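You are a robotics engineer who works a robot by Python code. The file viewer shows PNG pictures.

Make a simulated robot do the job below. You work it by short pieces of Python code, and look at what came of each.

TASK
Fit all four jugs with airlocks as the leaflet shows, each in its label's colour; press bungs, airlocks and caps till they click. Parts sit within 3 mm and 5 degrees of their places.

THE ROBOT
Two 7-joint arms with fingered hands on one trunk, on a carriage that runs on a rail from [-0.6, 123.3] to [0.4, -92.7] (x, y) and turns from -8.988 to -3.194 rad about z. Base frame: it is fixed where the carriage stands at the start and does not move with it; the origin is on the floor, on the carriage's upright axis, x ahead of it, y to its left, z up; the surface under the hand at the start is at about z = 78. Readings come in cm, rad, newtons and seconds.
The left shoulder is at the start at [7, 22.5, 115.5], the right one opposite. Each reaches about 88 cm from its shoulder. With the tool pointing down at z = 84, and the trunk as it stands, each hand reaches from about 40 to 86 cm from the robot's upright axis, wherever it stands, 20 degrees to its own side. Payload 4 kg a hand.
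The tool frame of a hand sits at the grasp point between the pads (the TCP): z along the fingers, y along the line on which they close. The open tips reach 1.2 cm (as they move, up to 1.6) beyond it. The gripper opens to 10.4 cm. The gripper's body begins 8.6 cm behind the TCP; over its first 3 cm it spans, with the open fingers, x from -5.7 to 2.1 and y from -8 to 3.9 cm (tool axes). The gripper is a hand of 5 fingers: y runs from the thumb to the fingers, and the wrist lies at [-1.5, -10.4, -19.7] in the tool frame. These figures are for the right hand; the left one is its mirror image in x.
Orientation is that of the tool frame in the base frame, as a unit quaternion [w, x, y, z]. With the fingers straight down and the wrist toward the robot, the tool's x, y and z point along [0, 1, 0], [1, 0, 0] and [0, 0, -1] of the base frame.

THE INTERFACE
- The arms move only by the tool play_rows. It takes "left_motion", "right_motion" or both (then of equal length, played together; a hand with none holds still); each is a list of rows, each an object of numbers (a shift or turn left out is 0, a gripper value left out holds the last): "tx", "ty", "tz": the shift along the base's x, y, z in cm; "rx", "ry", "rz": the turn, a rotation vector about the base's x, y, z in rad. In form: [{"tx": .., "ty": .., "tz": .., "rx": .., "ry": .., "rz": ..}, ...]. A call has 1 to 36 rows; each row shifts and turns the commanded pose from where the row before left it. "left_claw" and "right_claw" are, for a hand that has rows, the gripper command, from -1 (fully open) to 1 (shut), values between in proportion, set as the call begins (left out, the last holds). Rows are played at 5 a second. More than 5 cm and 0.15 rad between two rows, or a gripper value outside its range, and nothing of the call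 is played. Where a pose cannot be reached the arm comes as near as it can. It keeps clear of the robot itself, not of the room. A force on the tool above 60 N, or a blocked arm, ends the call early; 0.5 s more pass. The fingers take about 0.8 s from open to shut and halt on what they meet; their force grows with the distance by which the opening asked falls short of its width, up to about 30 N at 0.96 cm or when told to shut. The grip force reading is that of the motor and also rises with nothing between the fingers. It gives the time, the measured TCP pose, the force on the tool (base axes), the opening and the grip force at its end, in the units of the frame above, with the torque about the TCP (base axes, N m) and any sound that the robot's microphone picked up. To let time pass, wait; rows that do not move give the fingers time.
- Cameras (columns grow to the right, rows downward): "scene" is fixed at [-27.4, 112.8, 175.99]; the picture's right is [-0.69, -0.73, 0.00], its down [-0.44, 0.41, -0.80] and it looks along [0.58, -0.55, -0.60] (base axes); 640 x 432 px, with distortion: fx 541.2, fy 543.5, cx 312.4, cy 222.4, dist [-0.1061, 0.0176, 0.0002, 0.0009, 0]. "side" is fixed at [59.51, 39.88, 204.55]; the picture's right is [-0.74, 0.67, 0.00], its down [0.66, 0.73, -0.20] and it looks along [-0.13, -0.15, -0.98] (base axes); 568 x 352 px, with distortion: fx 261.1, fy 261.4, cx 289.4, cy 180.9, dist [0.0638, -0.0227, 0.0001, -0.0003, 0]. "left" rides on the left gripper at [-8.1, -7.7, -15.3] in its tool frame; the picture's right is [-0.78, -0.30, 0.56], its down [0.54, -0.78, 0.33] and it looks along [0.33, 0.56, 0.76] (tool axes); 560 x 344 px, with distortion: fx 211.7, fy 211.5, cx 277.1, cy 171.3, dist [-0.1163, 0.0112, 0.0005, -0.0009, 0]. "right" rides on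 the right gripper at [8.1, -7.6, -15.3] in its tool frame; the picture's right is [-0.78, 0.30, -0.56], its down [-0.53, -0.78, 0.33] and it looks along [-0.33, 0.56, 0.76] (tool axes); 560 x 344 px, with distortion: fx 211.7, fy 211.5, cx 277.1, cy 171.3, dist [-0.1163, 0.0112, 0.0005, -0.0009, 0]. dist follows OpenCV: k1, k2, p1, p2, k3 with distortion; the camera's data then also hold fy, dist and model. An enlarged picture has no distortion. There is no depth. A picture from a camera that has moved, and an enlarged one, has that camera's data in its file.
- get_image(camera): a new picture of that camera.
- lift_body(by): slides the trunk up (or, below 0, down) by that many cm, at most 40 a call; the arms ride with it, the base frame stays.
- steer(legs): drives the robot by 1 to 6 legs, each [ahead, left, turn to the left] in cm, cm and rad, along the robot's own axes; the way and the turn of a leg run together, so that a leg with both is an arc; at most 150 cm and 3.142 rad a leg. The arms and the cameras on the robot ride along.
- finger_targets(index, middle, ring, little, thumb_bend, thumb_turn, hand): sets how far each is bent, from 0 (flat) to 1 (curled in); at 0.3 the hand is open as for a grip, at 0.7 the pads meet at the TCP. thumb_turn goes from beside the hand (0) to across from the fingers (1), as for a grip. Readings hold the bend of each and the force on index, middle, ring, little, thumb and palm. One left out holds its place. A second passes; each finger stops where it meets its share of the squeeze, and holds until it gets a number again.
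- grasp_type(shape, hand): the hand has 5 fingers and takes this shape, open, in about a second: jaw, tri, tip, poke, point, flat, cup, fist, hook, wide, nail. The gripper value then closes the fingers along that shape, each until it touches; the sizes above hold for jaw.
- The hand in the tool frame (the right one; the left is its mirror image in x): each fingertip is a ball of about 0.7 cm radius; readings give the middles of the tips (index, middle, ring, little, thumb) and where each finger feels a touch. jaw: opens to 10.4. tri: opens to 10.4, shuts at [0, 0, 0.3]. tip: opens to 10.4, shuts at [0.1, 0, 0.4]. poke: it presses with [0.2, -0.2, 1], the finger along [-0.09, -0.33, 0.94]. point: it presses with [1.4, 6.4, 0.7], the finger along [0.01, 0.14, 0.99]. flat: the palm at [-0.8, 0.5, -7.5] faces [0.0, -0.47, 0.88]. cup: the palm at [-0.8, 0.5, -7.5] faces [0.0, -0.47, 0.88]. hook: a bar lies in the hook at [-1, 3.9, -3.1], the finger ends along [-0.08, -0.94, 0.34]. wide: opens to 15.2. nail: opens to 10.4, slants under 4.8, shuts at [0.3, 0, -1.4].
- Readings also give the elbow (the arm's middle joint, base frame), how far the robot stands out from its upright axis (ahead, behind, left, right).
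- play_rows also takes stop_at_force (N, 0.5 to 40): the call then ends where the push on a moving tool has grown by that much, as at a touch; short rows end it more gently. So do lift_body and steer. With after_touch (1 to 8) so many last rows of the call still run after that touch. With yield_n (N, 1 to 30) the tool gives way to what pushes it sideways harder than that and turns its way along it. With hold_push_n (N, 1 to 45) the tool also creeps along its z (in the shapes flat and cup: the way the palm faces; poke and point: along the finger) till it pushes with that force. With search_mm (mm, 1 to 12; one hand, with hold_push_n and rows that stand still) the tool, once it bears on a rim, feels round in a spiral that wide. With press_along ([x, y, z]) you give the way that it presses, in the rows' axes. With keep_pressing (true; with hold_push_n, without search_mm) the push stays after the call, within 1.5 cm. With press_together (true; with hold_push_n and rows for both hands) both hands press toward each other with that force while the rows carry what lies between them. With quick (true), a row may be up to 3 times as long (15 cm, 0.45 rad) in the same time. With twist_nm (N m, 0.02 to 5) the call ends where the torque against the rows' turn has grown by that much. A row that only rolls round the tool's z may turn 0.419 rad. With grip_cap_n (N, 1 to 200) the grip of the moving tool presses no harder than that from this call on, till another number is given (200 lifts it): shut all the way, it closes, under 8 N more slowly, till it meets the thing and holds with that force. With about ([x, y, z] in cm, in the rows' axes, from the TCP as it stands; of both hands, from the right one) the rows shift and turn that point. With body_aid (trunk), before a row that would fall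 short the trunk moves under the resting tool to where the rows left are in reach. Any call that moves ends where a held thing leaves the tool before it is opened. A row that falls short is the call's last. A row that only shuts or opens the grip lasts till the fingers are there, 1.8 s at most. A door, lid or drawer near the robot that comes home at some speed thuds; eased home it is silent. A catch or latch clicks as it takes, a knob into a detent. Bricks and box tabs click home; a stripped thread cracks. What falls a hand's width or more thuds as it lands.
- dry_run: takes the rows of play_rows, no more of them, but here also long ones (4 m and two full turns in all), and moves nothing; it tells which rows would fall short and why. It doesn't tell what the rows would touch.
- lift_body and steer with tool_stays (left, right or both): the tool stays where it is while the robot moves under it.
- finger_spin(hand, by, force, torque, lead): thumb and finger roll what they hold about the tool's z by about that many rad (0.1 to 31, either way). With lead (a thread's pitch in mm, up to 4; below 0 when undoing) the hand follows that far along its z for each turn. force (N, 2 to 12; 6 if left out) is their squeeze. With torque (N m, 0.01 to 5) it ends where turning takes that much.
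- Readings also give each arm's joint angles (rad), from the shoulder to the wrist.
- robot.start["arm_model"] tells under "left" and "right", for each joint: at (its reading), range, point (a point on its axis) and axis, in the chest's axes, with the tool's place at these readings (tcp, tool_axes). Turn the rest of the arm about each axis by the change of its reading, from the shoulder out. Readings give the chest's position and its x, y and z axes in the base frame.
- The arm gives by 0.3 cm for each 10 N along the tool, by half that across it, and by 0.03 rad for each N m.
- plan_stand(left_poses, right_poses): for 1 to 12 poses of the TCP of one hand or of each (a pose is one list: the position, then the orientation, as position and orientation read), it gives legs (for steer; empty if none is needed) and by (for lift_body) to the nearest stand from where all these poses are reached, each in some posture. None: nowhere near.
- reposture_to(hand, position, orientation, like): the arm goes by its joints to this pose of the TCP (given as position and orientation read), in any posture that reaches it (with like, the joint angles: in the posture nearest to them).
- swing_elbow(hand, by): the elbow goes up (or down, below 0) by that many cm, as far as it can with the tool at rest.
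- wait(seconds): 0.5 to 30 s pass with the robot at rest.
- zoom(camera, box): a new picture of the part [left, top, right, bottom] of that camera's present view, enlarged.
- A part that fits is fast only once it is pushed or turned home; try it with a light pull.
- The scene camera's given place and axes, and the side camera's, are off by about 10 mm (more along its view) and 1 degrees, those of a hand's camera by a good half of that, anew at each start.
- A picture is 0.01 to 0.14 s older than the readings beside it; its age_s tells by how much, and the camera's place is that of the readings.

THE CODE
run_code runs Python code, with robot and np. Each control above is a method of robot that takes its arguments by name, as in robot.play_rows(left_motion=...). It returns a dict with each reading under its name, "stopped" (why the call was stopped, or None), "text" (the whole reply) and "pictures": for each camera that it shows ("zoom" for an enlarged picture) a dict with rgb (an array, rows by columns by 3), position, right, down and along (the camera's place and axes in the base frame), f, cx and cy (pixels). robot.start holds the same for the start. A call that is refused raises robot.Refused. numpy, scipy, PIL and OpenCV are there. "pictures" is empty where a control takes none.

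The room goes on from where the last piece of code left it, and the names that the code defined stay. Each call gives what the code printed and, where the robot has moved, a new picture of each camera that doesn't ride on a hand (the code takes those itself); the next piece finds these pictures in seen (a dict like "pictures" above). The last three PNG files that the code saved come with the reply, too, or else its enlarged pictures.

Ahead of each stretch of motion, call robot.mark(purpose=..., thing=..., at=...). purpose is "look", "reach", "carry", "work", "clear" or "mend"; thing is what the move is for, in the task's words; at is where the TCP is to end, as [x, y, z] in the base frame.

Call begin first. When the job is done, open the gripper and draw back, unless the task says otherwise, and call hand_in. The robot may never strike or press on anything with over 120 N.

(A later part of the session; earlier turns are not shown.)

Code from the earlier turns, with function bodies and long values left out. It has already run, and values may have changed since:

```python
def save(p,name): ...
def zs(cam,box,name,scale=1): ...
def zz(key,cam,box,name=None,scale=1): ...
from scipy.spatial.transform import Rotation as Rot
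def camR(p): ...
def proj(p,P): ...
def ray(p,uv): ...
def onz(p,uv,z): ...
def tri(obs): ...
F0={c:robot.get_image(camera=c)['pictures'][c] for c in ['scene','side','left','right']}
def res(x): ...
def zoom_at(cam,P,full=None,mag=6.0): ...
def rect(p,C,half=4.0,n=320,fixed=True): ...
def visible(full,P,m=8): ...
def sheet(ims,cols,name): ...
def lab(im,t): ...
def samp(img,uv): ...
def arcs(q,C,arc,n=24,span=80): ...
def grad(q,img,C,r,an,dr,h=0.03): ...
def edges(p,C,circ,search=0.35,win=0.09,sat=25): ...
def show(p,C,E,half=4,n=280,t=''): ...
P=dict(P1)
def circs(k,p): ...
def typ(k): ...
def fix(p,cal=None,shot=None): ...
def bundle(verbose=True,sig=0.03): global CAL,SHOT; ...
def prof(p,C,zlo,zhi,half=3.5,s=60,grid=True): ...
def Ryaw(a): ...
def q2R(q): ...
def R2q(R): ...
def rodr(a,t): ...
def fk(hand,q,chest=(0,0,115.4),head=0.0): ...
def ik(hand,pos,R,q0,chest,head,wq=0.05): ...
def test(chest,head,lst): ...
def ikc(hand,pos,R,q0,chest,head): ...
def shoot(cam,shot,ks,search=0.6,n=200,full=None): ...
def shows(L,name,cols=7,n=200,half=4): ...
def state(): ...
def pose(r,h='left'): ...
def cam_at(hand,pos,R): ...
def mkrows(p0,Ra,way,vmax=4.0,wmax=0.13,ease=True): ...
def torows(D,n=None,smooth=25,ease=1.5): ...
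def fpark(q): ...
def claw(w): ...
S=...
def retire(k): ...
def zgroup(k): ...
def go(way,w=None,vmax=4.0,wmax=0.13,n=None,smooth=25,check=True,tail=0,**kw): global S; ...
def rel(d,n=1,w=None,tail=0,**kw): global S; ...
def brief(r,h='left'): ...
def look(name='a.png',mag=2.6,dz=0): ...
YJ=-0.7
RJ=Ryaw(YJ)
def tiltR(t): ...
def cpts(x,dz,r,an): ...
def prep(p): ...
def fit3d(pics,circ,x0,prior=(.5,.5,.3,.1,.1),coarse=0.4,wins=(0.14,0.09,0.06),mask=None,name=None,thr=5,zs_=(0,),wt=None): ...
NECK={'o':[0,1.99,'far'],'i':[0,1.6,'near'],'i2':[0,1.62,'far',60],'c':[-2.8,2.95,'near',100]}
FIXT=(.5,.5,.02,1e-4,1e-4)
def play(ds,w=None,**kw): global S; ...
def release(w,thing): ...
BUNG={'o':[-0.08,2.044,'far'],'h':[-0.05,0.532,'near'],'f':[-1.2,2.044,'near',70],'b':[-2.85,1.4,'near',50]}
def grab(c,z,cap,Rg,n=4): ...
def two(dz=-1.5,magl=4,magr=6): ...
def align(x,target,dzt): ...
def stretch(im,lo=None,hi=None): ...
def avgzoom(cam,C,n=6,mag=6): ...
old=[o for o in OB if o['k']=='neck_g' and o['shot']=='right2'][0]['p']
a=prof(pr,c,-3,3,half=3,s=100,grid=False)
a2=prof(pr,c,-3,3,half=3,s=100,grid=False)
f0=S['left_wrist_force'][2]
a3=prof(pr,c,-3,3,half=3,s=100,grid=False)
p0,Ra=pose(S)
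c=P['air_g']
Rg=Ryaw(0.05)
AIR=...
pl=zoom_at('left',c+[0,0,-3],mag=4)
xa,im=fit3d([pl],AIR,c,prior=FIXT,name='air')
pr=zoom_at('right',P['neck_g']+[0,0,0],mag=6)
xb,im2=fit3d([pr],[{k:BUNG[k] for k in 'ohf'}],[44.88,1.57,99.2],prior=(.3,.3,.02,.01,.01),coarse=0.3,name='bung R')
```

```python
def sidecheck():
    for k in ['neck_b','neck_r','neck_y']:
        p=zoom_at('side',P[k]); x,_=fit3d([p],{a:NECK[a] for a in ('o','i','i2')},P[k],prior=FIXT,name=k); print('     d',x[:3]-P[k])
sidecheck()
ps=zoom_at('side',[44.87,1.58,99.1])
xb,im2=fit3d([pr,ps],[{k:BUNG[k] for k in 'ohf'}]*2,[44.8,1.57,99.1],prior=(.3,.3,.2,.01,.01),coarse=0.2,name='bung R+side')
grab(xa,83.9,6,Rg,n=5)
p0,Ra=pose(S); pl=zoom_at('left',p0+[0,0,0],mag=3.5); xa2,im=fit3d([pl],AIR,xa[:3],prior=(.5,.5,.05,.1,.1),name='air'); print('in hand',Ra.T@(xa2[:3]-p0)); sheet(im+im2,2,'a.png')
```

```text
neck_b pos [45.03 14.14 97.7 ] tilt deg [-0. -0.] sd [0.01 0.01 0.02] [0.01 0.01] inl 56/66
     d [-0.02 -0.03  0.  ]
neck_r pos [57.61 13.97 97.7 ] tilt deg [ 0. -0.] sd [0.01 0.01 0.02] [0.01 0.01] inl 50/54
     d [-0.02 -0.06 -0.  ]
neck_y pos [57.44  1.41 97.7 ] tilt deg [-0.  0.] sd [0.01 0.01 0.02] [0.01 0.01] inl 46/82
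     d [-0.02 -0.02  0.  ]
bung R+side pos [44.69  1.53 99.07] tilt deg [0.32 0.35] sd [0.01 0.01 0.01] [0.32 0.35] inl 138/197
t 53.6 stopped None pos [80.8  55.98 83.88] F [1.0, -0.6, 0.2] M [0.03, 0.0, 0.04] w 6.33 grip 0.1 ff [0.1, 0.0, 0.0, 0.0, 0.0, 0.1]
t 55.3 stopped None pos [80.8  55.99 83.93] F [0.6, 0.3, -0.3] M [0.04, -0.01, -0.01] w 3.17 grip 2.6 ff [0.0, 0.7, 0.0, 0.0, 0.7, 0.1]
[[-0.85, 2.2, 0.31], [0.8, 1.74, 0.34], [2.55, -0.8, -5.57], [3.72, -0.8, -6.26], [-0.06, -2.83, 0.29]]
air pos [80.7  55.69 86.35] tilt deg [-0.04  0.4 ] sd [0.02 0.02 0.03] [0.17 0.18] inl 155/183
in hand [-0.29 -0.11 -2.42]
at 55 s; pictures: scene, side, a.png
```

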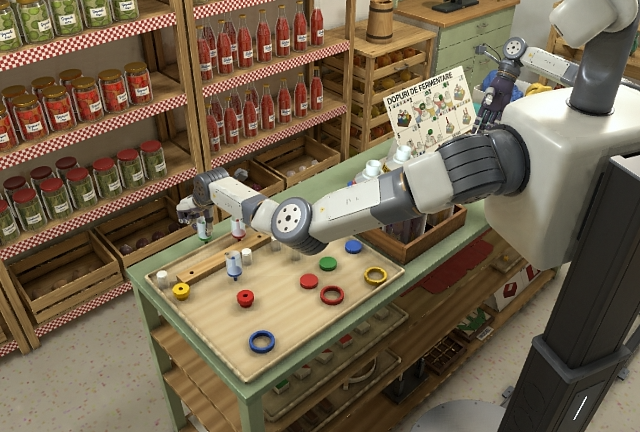

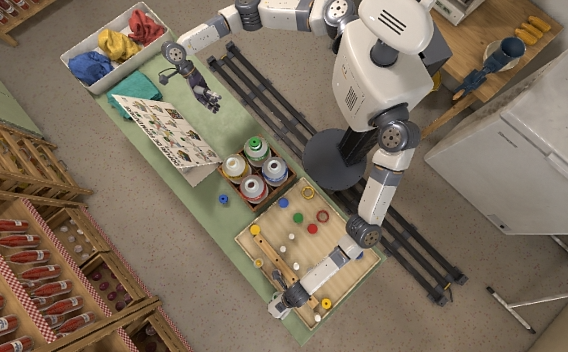

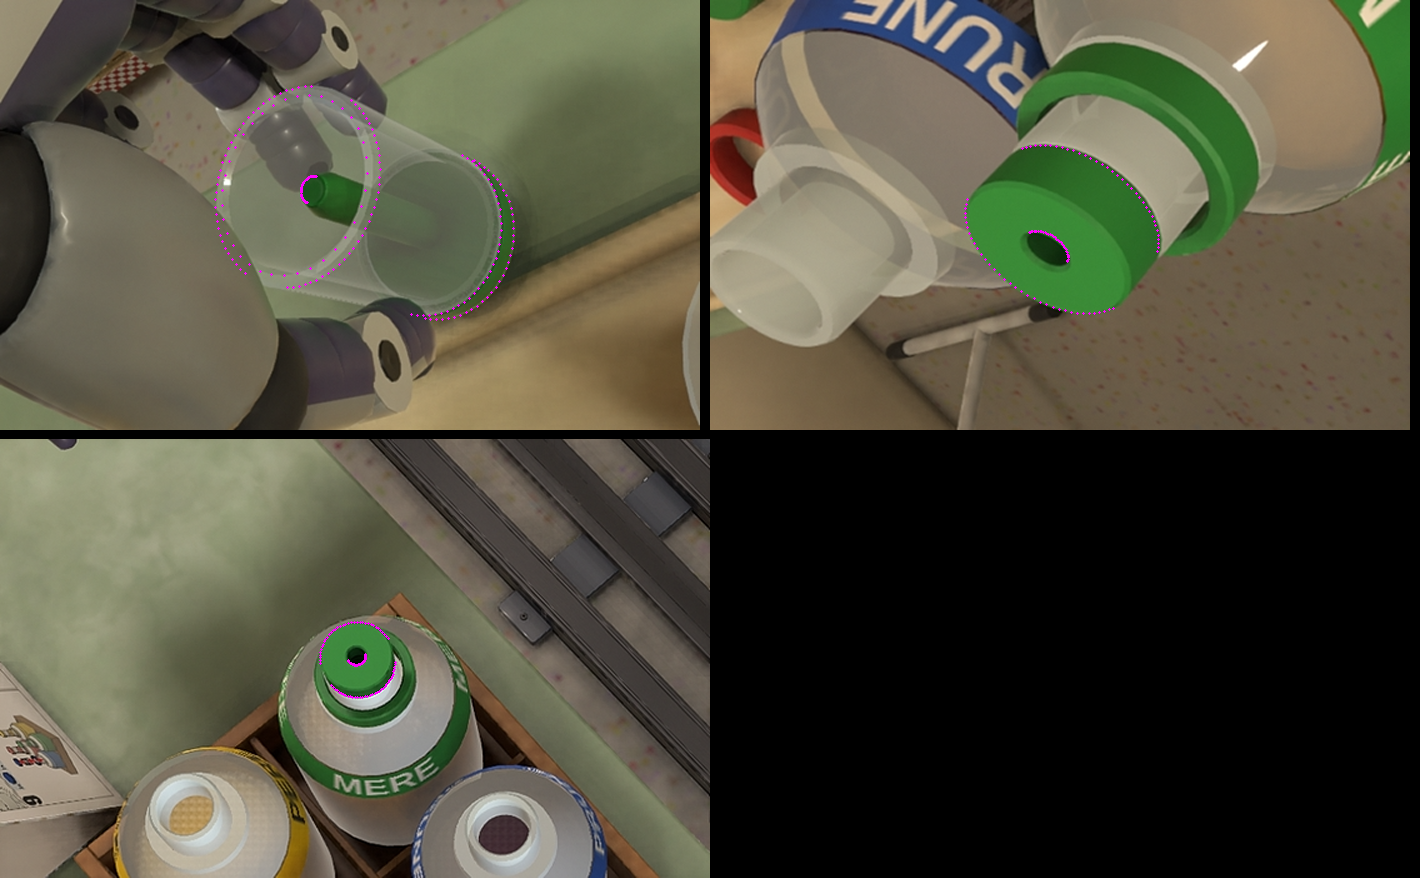

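```python
def fresh():
    global S
    r=robot.get_image(camera='left')
    if 'left_position' in r: S={**S,**{k:v for k,v in r.items() if k not in('pictures','text','stopped')}}
    else: print('no readings',list(r))
    return pose(S)
print(fresh()[0],S['left_finger_force'],S['left_finger forces'],S['left_fingertips'])
play([(0,0,0)]*2,w=0,grip_cap_n=28); print(S['left_fingertips'])
p0,Ra=fresh(); pl=zoom_at('left',p0+[0,0,0],mag=3.5); xa2,im=fit3d([pl],AIR,xa[:3],prior=(.5,.5,.05,.1,.1),name='air'); print('in hand',Ra.T@(xa2[:3]-p0)); sheet(im,1,'a.png')
```

```text
no readings ['stopped', 'text', 'taken', 'pictures']
[80.8  55.99 83.93] 2.6 [0.0, 0.7, 0.0, 0.0, 0.7, 0.1] [[-0.85, 2.2, 0.31], [0.8, 1.74, 0.34], [2.55, -0.8, -5.57], [3.72, -0.8, -6.26], [-0.06, -2.83, 0.29]]
t 56.3 stopped None pos [80.79 55.99 83.91] F [-0.5, 0.2, -0.6] M [0.0, 0.03, 0.03] w 2.82 grip 19.7 ff [9.7, 6.5, 0.0, 0.0, 17.3, 0.1]
[[-0.95, 2.1, 0.32], [1.01, 1.77, 0.28], [2.48, -0.73, -6.17], [3.6, -0.82, -6.66], [0.04, -2.47, 0.28]]
no readings ['stopped', 'text', 'taken', 'pictures']
air pos [80.87 55.52 86.37] tilt deg [2.48 1.24] sd [0.02 0.02 0.03] [0.18 0.18] inl 150/172
in hand [-0.47  0.06 -2.46]
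at 56 s; pictures: scene, side, a.png
```

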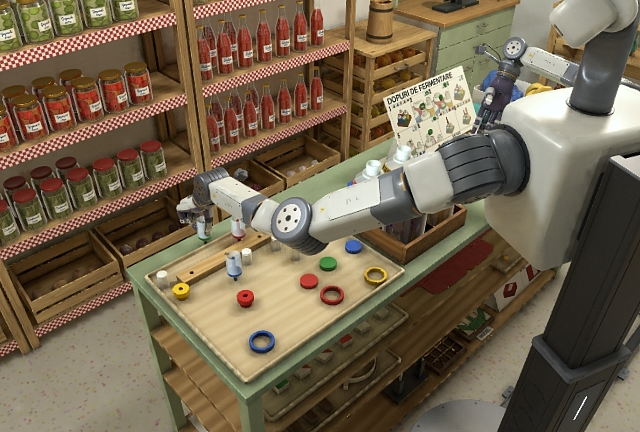

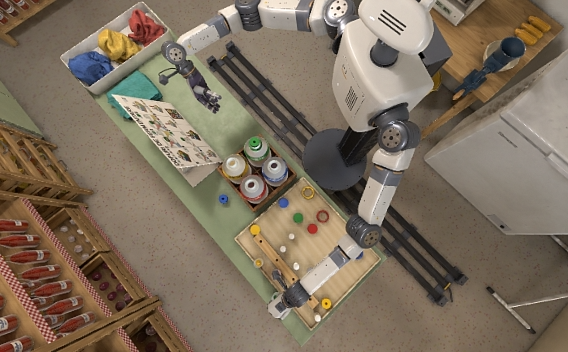

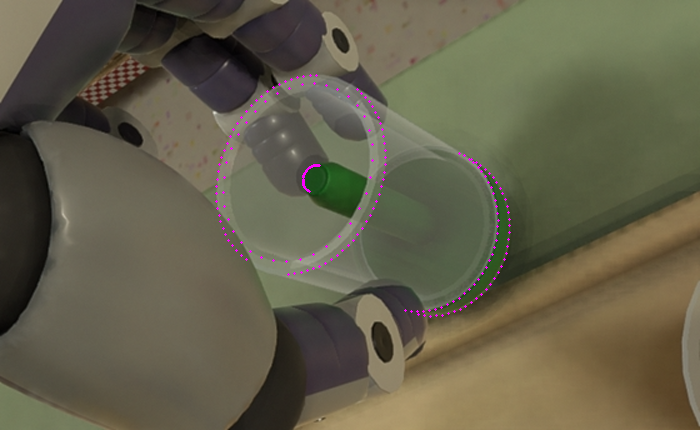

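```python
_p,_R=pose(robot.start); CT=_R.T@(F0['left']['position']-_p); CR=camR(F0['left'])@_R
def picpose(p):
    R=camR(p).T@CR; return np.array(p['position'])-R@CT,R
def fresh():
    global S
    p,R=picpose(robot.get_image(camera='left')['pictures']['left']); S=dict(S); S['left_position']=p.tolist(); S['left_orientation']=R2q(R); return p,R
print(fresh()[0])
def carry_pose(x,top,yaw):
    p0,Ra=pose(S); Rl=tiltR(x[3:5]).T; y0=np.arctan2(Ra[1,1],Ra[0,1]); M=Rot.from_rotvec([0,0,yaw-y0]).as_matrix()@Rl
    return np.array(top)-M@(x[:3]-p0),M@Ra
retire('air_g'); P['neck_g'][:2]=[44.70,1.54]; c=P['neck_g']
p0,Ra=pose(S); pl=zoom_at('left',p0,mag=3.5); xa2,im=fit3d([pl],AIR,xa2,prior=(.5,.5,.05,.1,.1),coarse=0.12,name='air')
pt,Rt=carry_pose(xa2,[c[0],c[1],99.07+0.55+8.36],YJ); print(pt)
robot.mark(purpose='carry',thing='green airlock',at=[pt[0],pt[1],pt[2]-2.5])
go([(p0+[-0.5,0,13],Ra),([62,28,107],Ryaw(-0.4)),(pt+[3,6,3.5],Rt),(pt+[0,0,3],Rt),(pt,Rt)],smooth=20,tail=2)
p0,Ra=fresh(); print(p0,S['left_fingertips'],S['left_joint angles'],S['left_elbow'])
pl=zoom_at('left',p0+[0,0,-2.5],mag=3.2); pr=zoom_at('right',p0+[0,0,-3],mag=4.5); pr['shot']='right2'
AIRR={'b':[-5.6,1.9,'near',80],'t':[-5.0,1.88,'near',80],'o':[0,1.85,'far'],'s':[-8.3,0.36,'near',90]}
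xa,im1=fit3d([pl],AIR,[c[0],c[1],107.98],prior=(.5,.5,.1,.1,.1),name='air L'); xa_,im2=fit3d([pr],AIRR,xa,prior=(.5,.5,.05,.1,.1),name='air R')
xb,im3=fit3d([pl],{k:BUNG[k] for k in 'ohf'},[c[0],c[1],99.07],prior=FIXT,name='bung L'); xb_,im4=fit3d([pr],{k:BUNG[k] for k in 'ohf'},[c[0],c[1],99.07],prior=FIXT,name='bung R')
sheet(im1+im2+im3+im4,2,'a.png')
```

```text
[80.63 56.01 83.77]
air pos [80.88 55.53 86.35] tilt deg [2.4 1.2] sd [0.02 0.02 0.03] [0.18 0.19] inl 148/172
[ 44.81   1.95 105.37]
t 61.5 stopped None pos [ 44.9    1.88 105.55] F [-0.6, 0.2, -0.5] M [-0.02, -0.01, 0.0] w 2.54 grip 21.3 ff [10.7, 9.6, 0.1, 0.1, 18.1, 0.0]
[ 44.65   1.93 105.39] [[-0.96, 2.08, 0.39], [0.77, 1.55, 0.33], [2.49, -0.46, -6.61], [3.68, -0.45, -7.1], [0.04, -2.47, 0.28]] [0.895, 0.227, -0.929, 2.03, 0.508, -1.77, 0.852] [41.92, 36.8, 106.83]
air L pos [ 44.5    1.43 108.  ] tilt deg [0.23 0.76] sd [0.03 0.01 0.03] [0.2  0.18] inl 144/172
air R pos [ 44.6    1.29 108.03] tilt deg [-2.04 -0.13] sd [0.03 0.05 0.02] [0.26 0.26] inl 95/115
bung L pos [44.73  1.43 99.07] tilt deg [ 0. -0.] sd [0.01 0.01 0.02] [0.01 0.01] inl 46/53
bung R pos [44.69  1.51 99.08] tilt deg [0. 0.] sd [0.01 0.03 0.02] [0.01 0.01] inl 57/83
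at 61 s; pictures: scene, side, a.png
```

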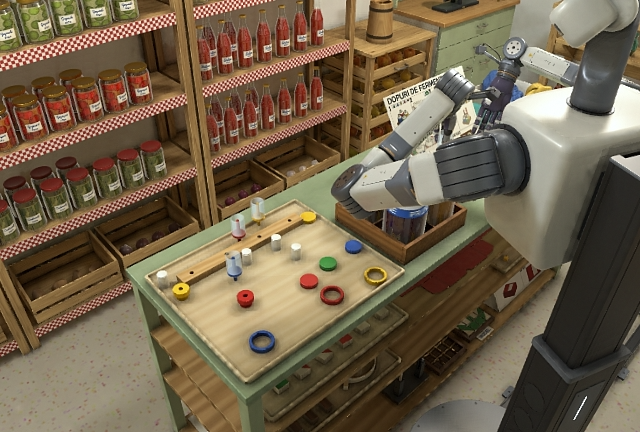

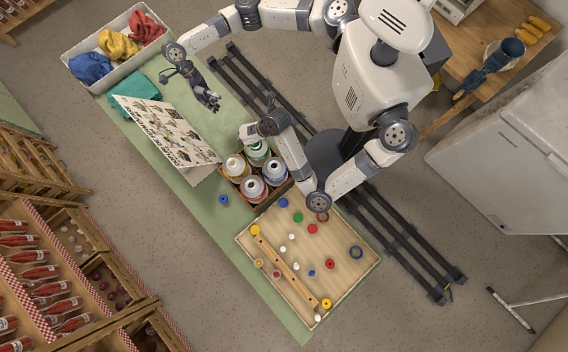

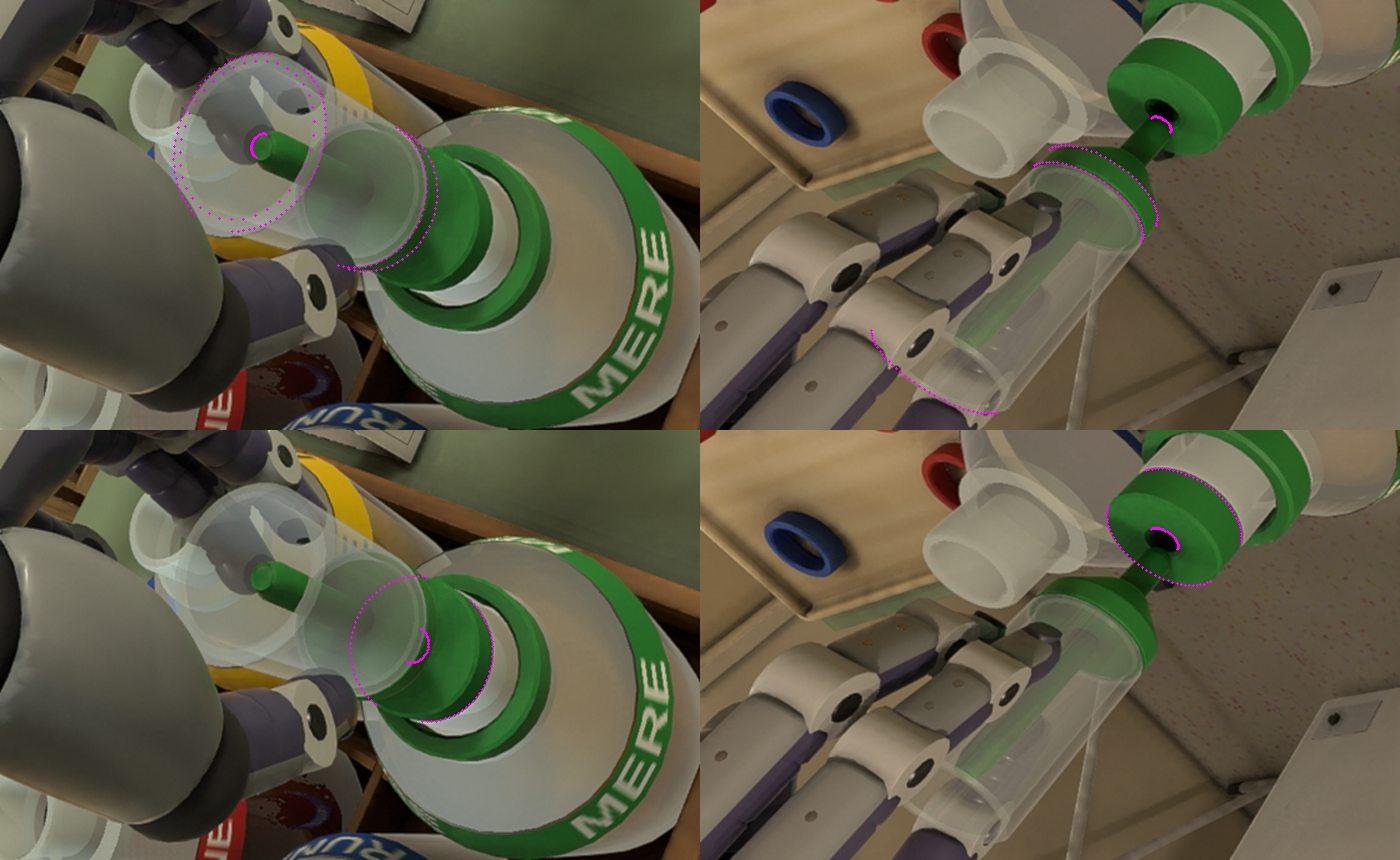

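```python
print(CT)
pr=zoom_at('right',p0+[0,0,-3.5],mag=5); pr['shot']='right2'
def axisline(im):
    im=im.copy(); x=im.shape[1]//2
    im[::4,x]=(255,0,255); return im
sheet([axisline(prof(pr,xb_[:3],-2,10,half=3,s=80)),axisline(prof(pl,xb[:3],-5,12,half=3,s=56))],2,'a.png')
for p_ in (pr,pl):
    d=xb[:2]-p_['position'][:2]; d/=np.linalg.norm(d); print('view dir',d,'picture right',[d[1],-d[0]])
```

```text
[ -8.13  -7.51 -15.26]
slope 0.603
slope 2.062
view dir [-0.35  0.94] picture right [np.float64(0.9368432432196541), np.float64(0.3497495355732156)]
view dir [1.   0.01] picture right [np.float64(0.014797806833909005), np.float64(-0.9998905064620357)]
at 61 s; pictures: a.png
```

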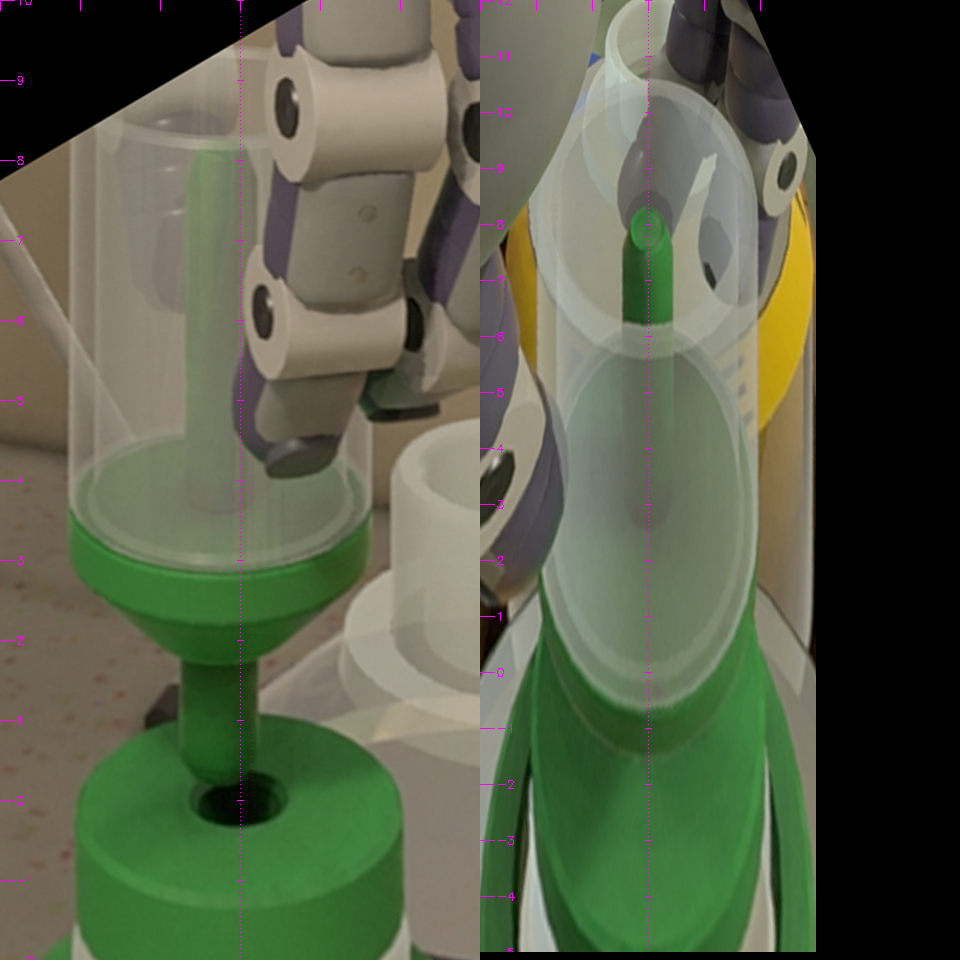

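```python
CT=np.array([-8.1,-7.65,-15.25])
play([(0.27,0.0,-0.05),(0,0,-0.15),(0,0,-0.2)]+[(0,0,-0.25)]*4,stop_at_force=4)
def sideviews(c,zlo=-2,zhi=10,name='a.png',zc=3):
    global pl,pr
    pr=zoom_at('right',np.array(c)+[0,0,zc],mag=5); pr['shot']='right2'; pl=zoom_at('left',np.array(c)+[0,0,zc],mag=3.2)
    s=int(900/(zhi-zlo)); sheet([axisline(prof(pr,c,zlo,zhi,half=3.3,s=s)),axisline(prof(pl,c,zlo-3,zhi+2,half=3.3,s=int(900/(zhi-zlo+5))))],2,name)
sideviews([44.7,1.52,99.07])
```

```text
t 63.3 stopped None pos [ 45.27   1.95 103.98] F [-0.1, -0.4, -0.2] M [0.01, 0.0, -0.02] w 2.49 grip 20.6 ff [10.9, 7.8, 0.1, 0.1, 17.7, 0.0]
slope 0.604
slope 2.015
at 63 s; pictures: scene, side, a.png
```

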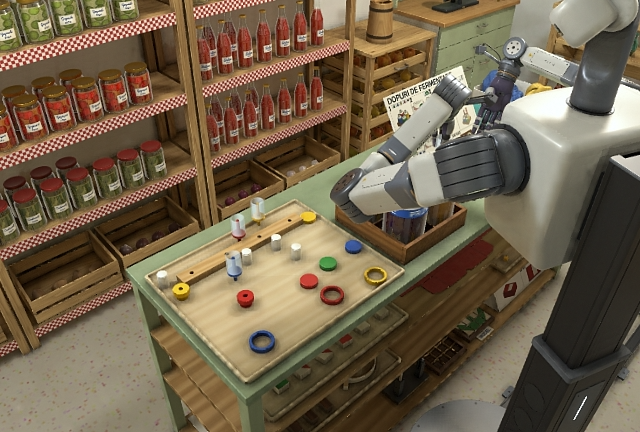

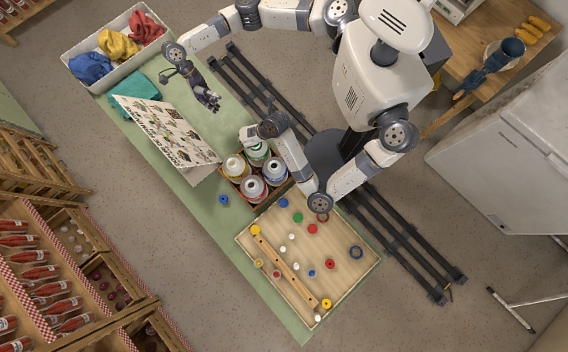

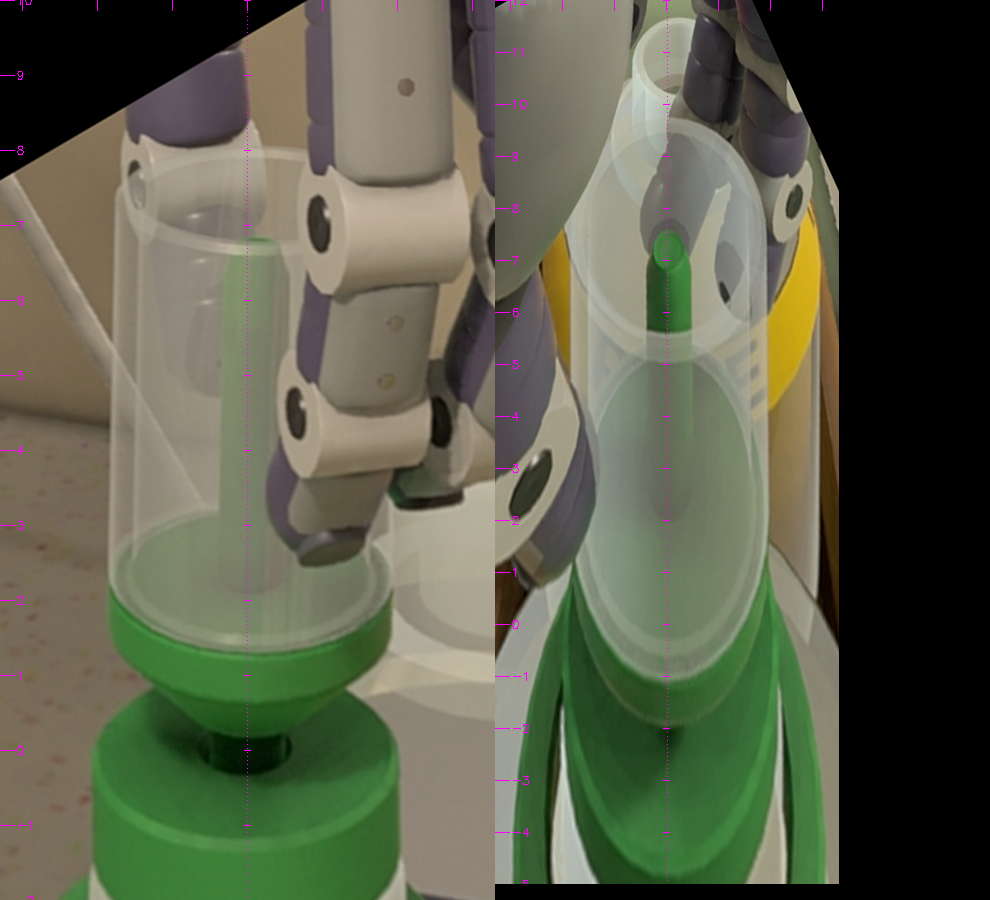

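```python
p0,_=pose(S); robot.mark(purpose='work',thing='green airlock',at=[p0[0],p0[1],103.3])
play([(-0.05,0,-0.17)]+[(0,0,-0.17)]*10+[(0,0,0)]*2,stop_at_force=20)
print(S['left_fingertips']); sideviews([44.7,1.52,99.07])
```

```text
t 66.1 stopped None pos [ 44.98   1.8  103.24] F [-0.1, -0.4, 15.7] M [-0.02, -0.04, -0.02] w 2.51 grip 27.6 ff [16.9, 11.5, 0.0, 0.0, 27.3, 0.0]
   >> heard: snap
[[-0.82, 2.11, 0.39], [1.06, 1.61, 0.28], [2.49, -0.46, -6.61], [3.68, -0.45, -7.1], [0.04, -2.32, 0.22]]
slope 0.615
slope 1.898
at 66 s; pictures: scene, side, a.png
```

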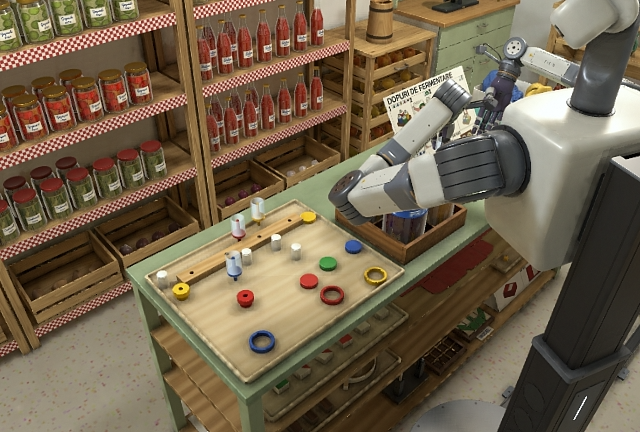

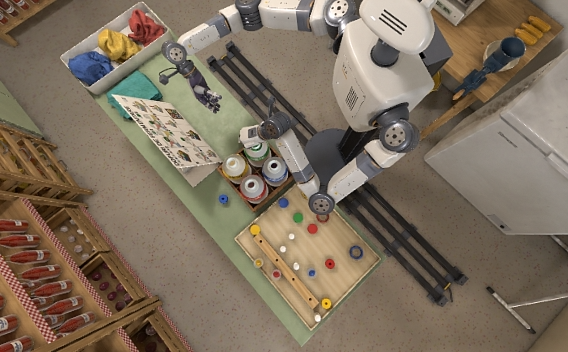

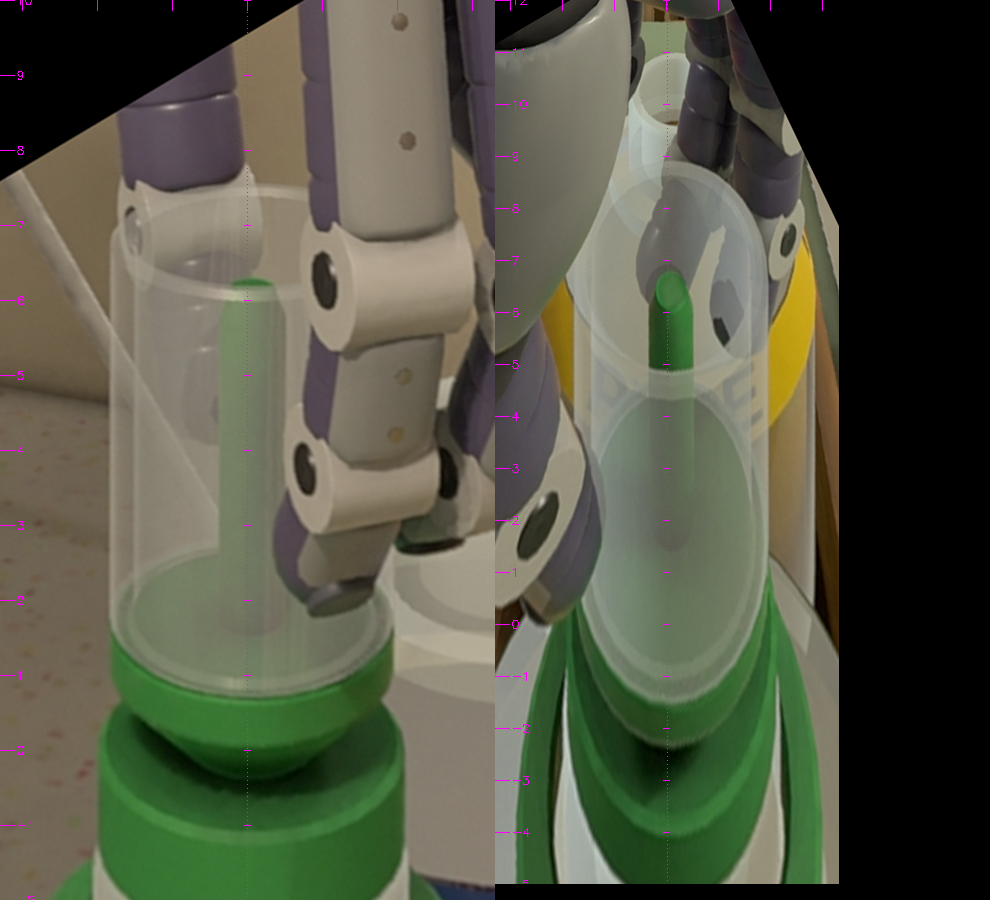

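```python
def pull():
    z0=S['left_position'][2]; f0=S['left_wrist_force'][2]; D=(f0+5)*0.057; n=max(1,int(round((D-0.3)/0.3)))
    play([(0,0,(D-0.3)/n)]*n+[(0,0,0.1)]*3+[(0,0,0)]*2,stop_at_force=min(40,f0+7))
    ok=S['left_wrist_force'][2]<-2 and S['left_position'][2]-z0<0.55; print('pull holds' if ok else 'PULL UNCLEAR',round(S['left_position'][2]-z0,2)); return ok
if pull():
    release(5.6,'green airlock')
    p0,Ra=fresh(); c=P['fl4']; Rg=RJ
    robot.mark(purpose='reach',thing='float',at=[c[0],c[1],82.55])
    go([(p0+[0,0,6.5],Ra),([52,17,108],RJ),([c[0]-1,c[1]-3,97],Rg),([c[0],c[1],91],Rg),([c[0],c[1],85.2],Rg)],smooth=20,tail=2)
    FL={'o':[0,1.29,'all'],'b':[-3.95,1.29,'near',80]}
    pl=zoom_at('left',c+[0,0,-1.5],mag=5); xf,im=fit3d([pl],FL,c,prior=FIXT,name='float'); print(c,fresh()[0])
    pr=zoom_at('right',P['neck_g']+[0,0,4.5],mag=5); pr['shot']='right2'
    ps=zoom_at('side',[44.7,1.52,105.87])
    xa,im2=fit3d([pr,ps],[{k:AIR[k] for k in('o','o2','b','t')},{k:AIR[k] for k in('o','p')}],[44.7,1.52,105.87],prior=(.3,.3,.2,.02,.02),coarse=0.2,name='air')
    sheet(im+im2,2,'a.png')
```

```text
t 67.9 stopped None pos [ 45.21   1.83 103.37] F [0.5, 0.1, -2.3] M [0.03, -0.04, 0.05] w 2.42 grip 28.2 ff [16.9, 14.7, 0.0, 0.0, 24.8, 0.0]
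pull holds 0.13
t 69.5 stopped None pos [ 44.96   1.78 103.35] F [0.4, -0.5, -1.2] M [0.02, 0.0, 0.0] w 5.65 grip 0.1 ff [0.1, 0.1, 0.0, 0.1, 0.0, 0.0]
t 73.4 stopped None pos [59.   40.98 85.25] F [0.0, -0.3, 0.7] M [0.01, -0.01, 0.0] w 5.66 grip 0.0 ff [0.1, 0.0, 0.1, 0.1, 0.0, 0.0]
float pos [59.14 40.96 82.6 ] tilt deg [-0. -0.] sd [0.01 0.01 0.02] [0.01 0.01] inl 64/68
[59.12 41.07 82.6 ] [58.99 41.1  85.37]
air pos [ 44.72   1.47 105.8 ] tilt deg [-0.86 -0.17] sd [0.01 0.01 0.01] [0.17 0.19] inl 152/191
at 73 s; pictures: scene, side, a.png
```

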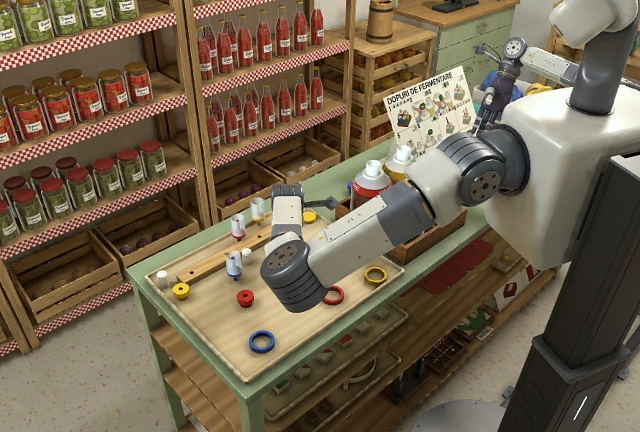

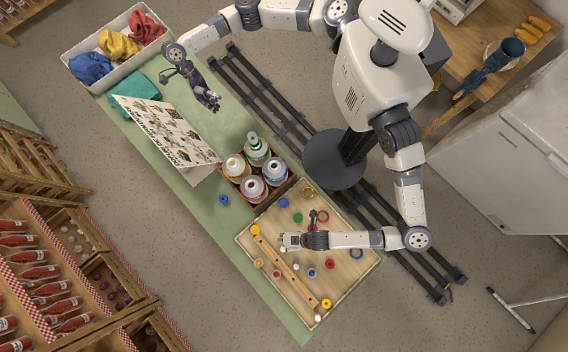

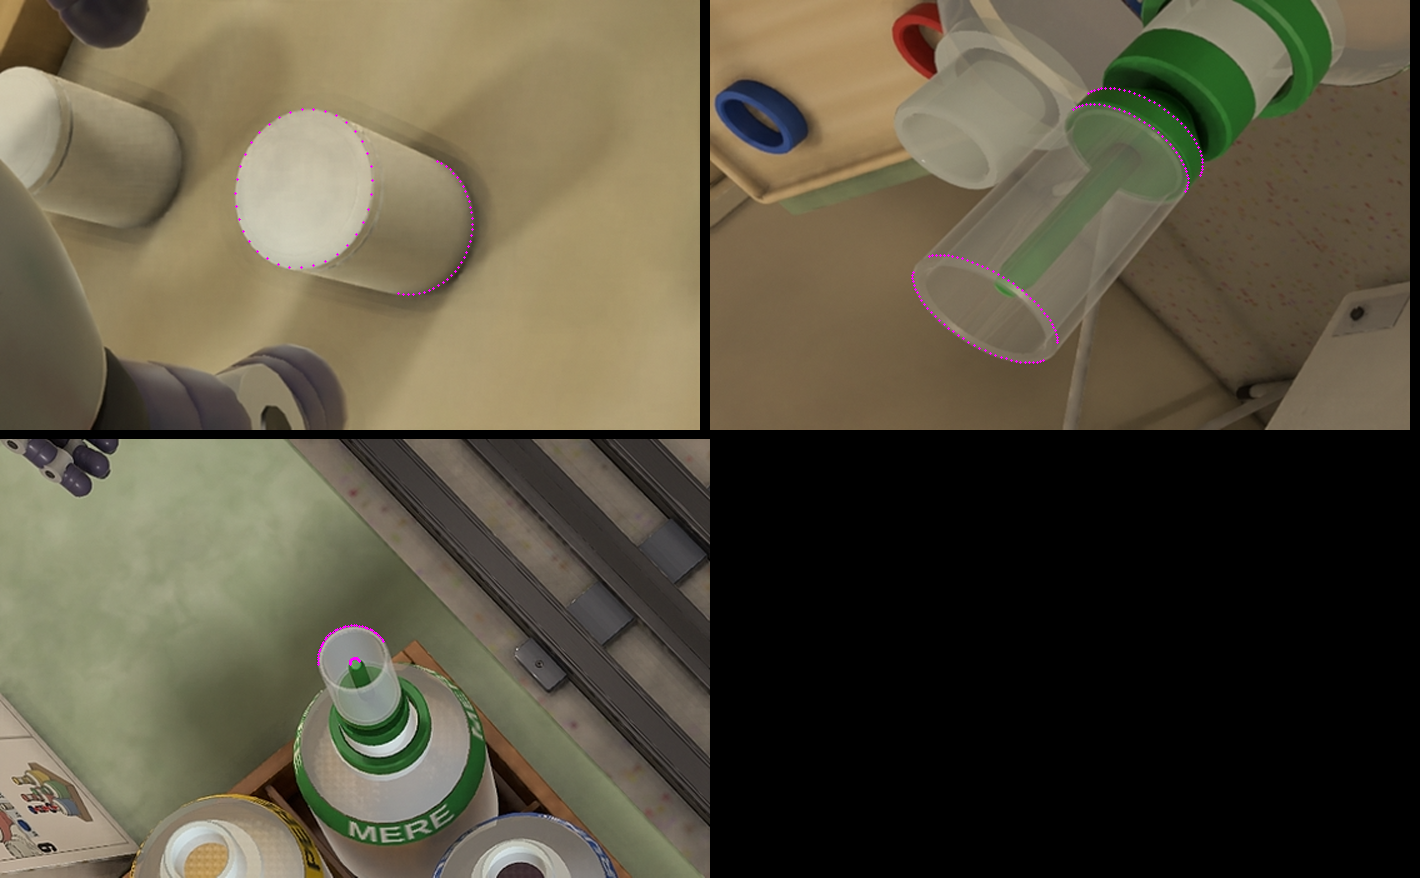

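```python
TOP={'g':xa[:3].copy()}
def grab(x,z,cap,Rg,n=4,off=(0.1,0.0),hold=2):
    p0,Ra=fresh(); d=np.array([x[0],x[1],z])-Rg@np.array([off[0],off[1],0])-p0; w=Rot.from_matrix(Rg@Ra.T).as_rotvec()
    fr=np.array({3:[.35,.45,.2],4:[.22,.36,.28,.14],5:[.15,.27,.28,.2,.1]}[n]); fl=np.r_[.6,.4,np.zeros(n-2)]
    play([np.r_[d[:2]*a,d[2]*b,w*a] for a,b in zip(fl,fr)])
    play([(0,0,0)]*hold,w=0,grip_cap_n=cap); print(S['left_fingertips'])
grab(xf,82.5,8,Rg)
p0,Ra=fresh(); pl=zoom_at('left',p0+[0,0,-1],mag=4.5); xf2,im=fit3d([pl],FL,xf[:3],prior=(.5,.5,.05,.1,.1),name='float'); print('in hand',Ra.T@(xf2[:3]-p0)); sheet(im,1,'a.png')
```

```text
t 74.6 stopped None pos [59.29 40.84 82.58] F [0.0, 1.0, 0.2] M [0.02, 0.0, 0.0] w 5.66 grip 0.1 ff [0.0, 0.0, 0.0, 0.0, 0.0, 0.0]
t 76.7 stopped None pos [59.29 40.84 82.62] F [-0.2, 0.6, -0.2] M [0.0, -0.01, -0.01] w 1.75 grip 6.0 ff [1.5, 1.6, 0.0, 0.1, 3.1, 0.0]
[[-0.88, 1.3, 0.37], [0.89, 1.04, 0.41], [2.44, -0.68, -5.58], [3.56, -0.73, -6.31], [-0.04, -2.25, 0.37]]
float pos [59.01 40.98 82.61] tilt deg [ 0.23 -1.3 ] sd [0.03 0.01 0.04] [0.29 0.32] inl 63/65
in hand [ 0.01 -0.21 -0.06]
at 77 s; pictures: scene, side, a.png
```

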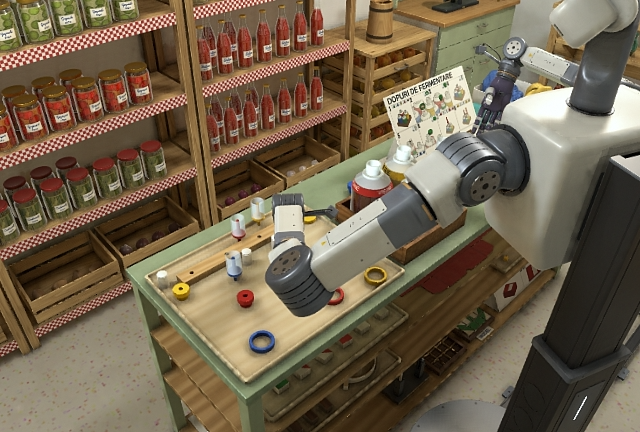

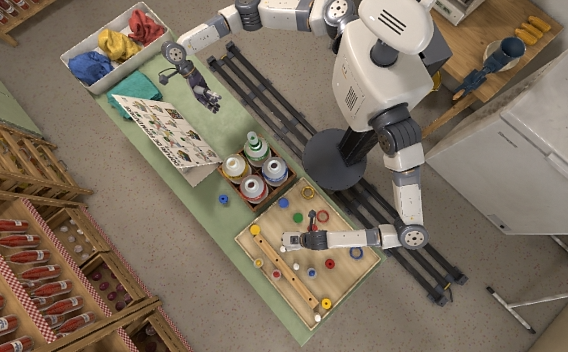

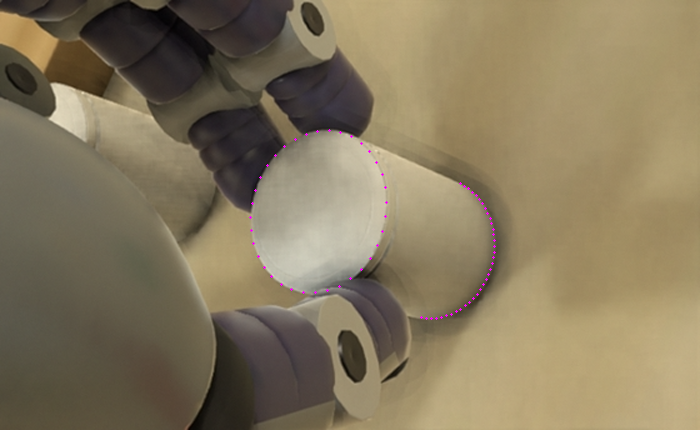

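```python
retire('fl4'); c=TOP['g']
pt,Rt=carry_pose(xf2,[c[0],c[1],c[2]+4.6],YJ); print(pt)
robot.mark(purpose='carry',thing='float',at=[pt[0],pt[1],pt[2]-3.1])
go([(p0+[0,0,11],Ra),([55,22,109],RJ),(pt+[2,5,2.8],Rt),(pt+[0,0,2.3],Rt),(pt,Rt)],smooth=20,tail=2)
p0,Ra=fresh(); print(p0,S['left_fingertips'],S['left_finger forces'],S['left_joint angles'],S['left_elbow'])
sideviews(c,zlo=-6,zhi=6,zc=1)
xf,im1=fit3d([pl],FL,[c[0],c[1],c[2]+4.6],prior=(.5,.5,.1,.1,.1),name='float L'); xf_,im2=fit3d([pr],FL,xf,prior=(.5,.5,.05,.1,.1),name='float R')
xa,im3=fit3d([pl],AIR,c,prior=FIXT,name='air L'); xa_,im4=fit3d([pr],{k:AIR[k] for k in('o','o2','b','t')},c,prior=FIXT,name='air R')
sheet(im1+im2+im3+im4,2,'b.png')
```

```text
[ 44.88   1.33 110.34]
t 80.7 stopped None pos [ 44.61   1.32 110.28] F [0.4, 0.4, -0.6] M [0.01, 0.0, 0.0] w 1.58 grip 5.7 ff [3.3, 3.3, 0.0, 0.0, 5.8, 0.0]
[ 44.65   1.28 110.42] [[-0.88, 1.3, 0.37], [0.79, 0.99, 0.42], [2.51, -0.29, -6.54], [3.76, -0.47, -7.02], [-0.02, -2.11, 0.33]] [3.3, 3.3, 0.0, 0.0, 5.8, 0.0] [1.222, 0.281, -1.1, 1.984, 0.794, -1.745, 1.044] [46.3, 36.73, 116.24]
slope 0.392
slope 1.877
float L pos [ 44.55   1.34 110.53] tilt deg [1.02 1.95] sd [0.04 0.02 0.07] [0.3  0.34] inl 67/69
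float R pos [ 44.5    1.1  110.51] tilt deg [2.53 1.66] sd [0.04 0.09 0.03] [0.49 0.53] inl 45/58
air L pos [ 44.85   1.4  105.8 ] tilt deg [0. 0.] sd [0.01 0.01 0.02] [0.01 0.01] inl 84/122
air R pos [ 44.71   1.45 105.8 ] tilt deg [-0. -0.] sd [0.02 0.04 0.02] [0.01 0.01] inl 60/72
at 81 s; pictures: scene, side, a.png, b.png
```

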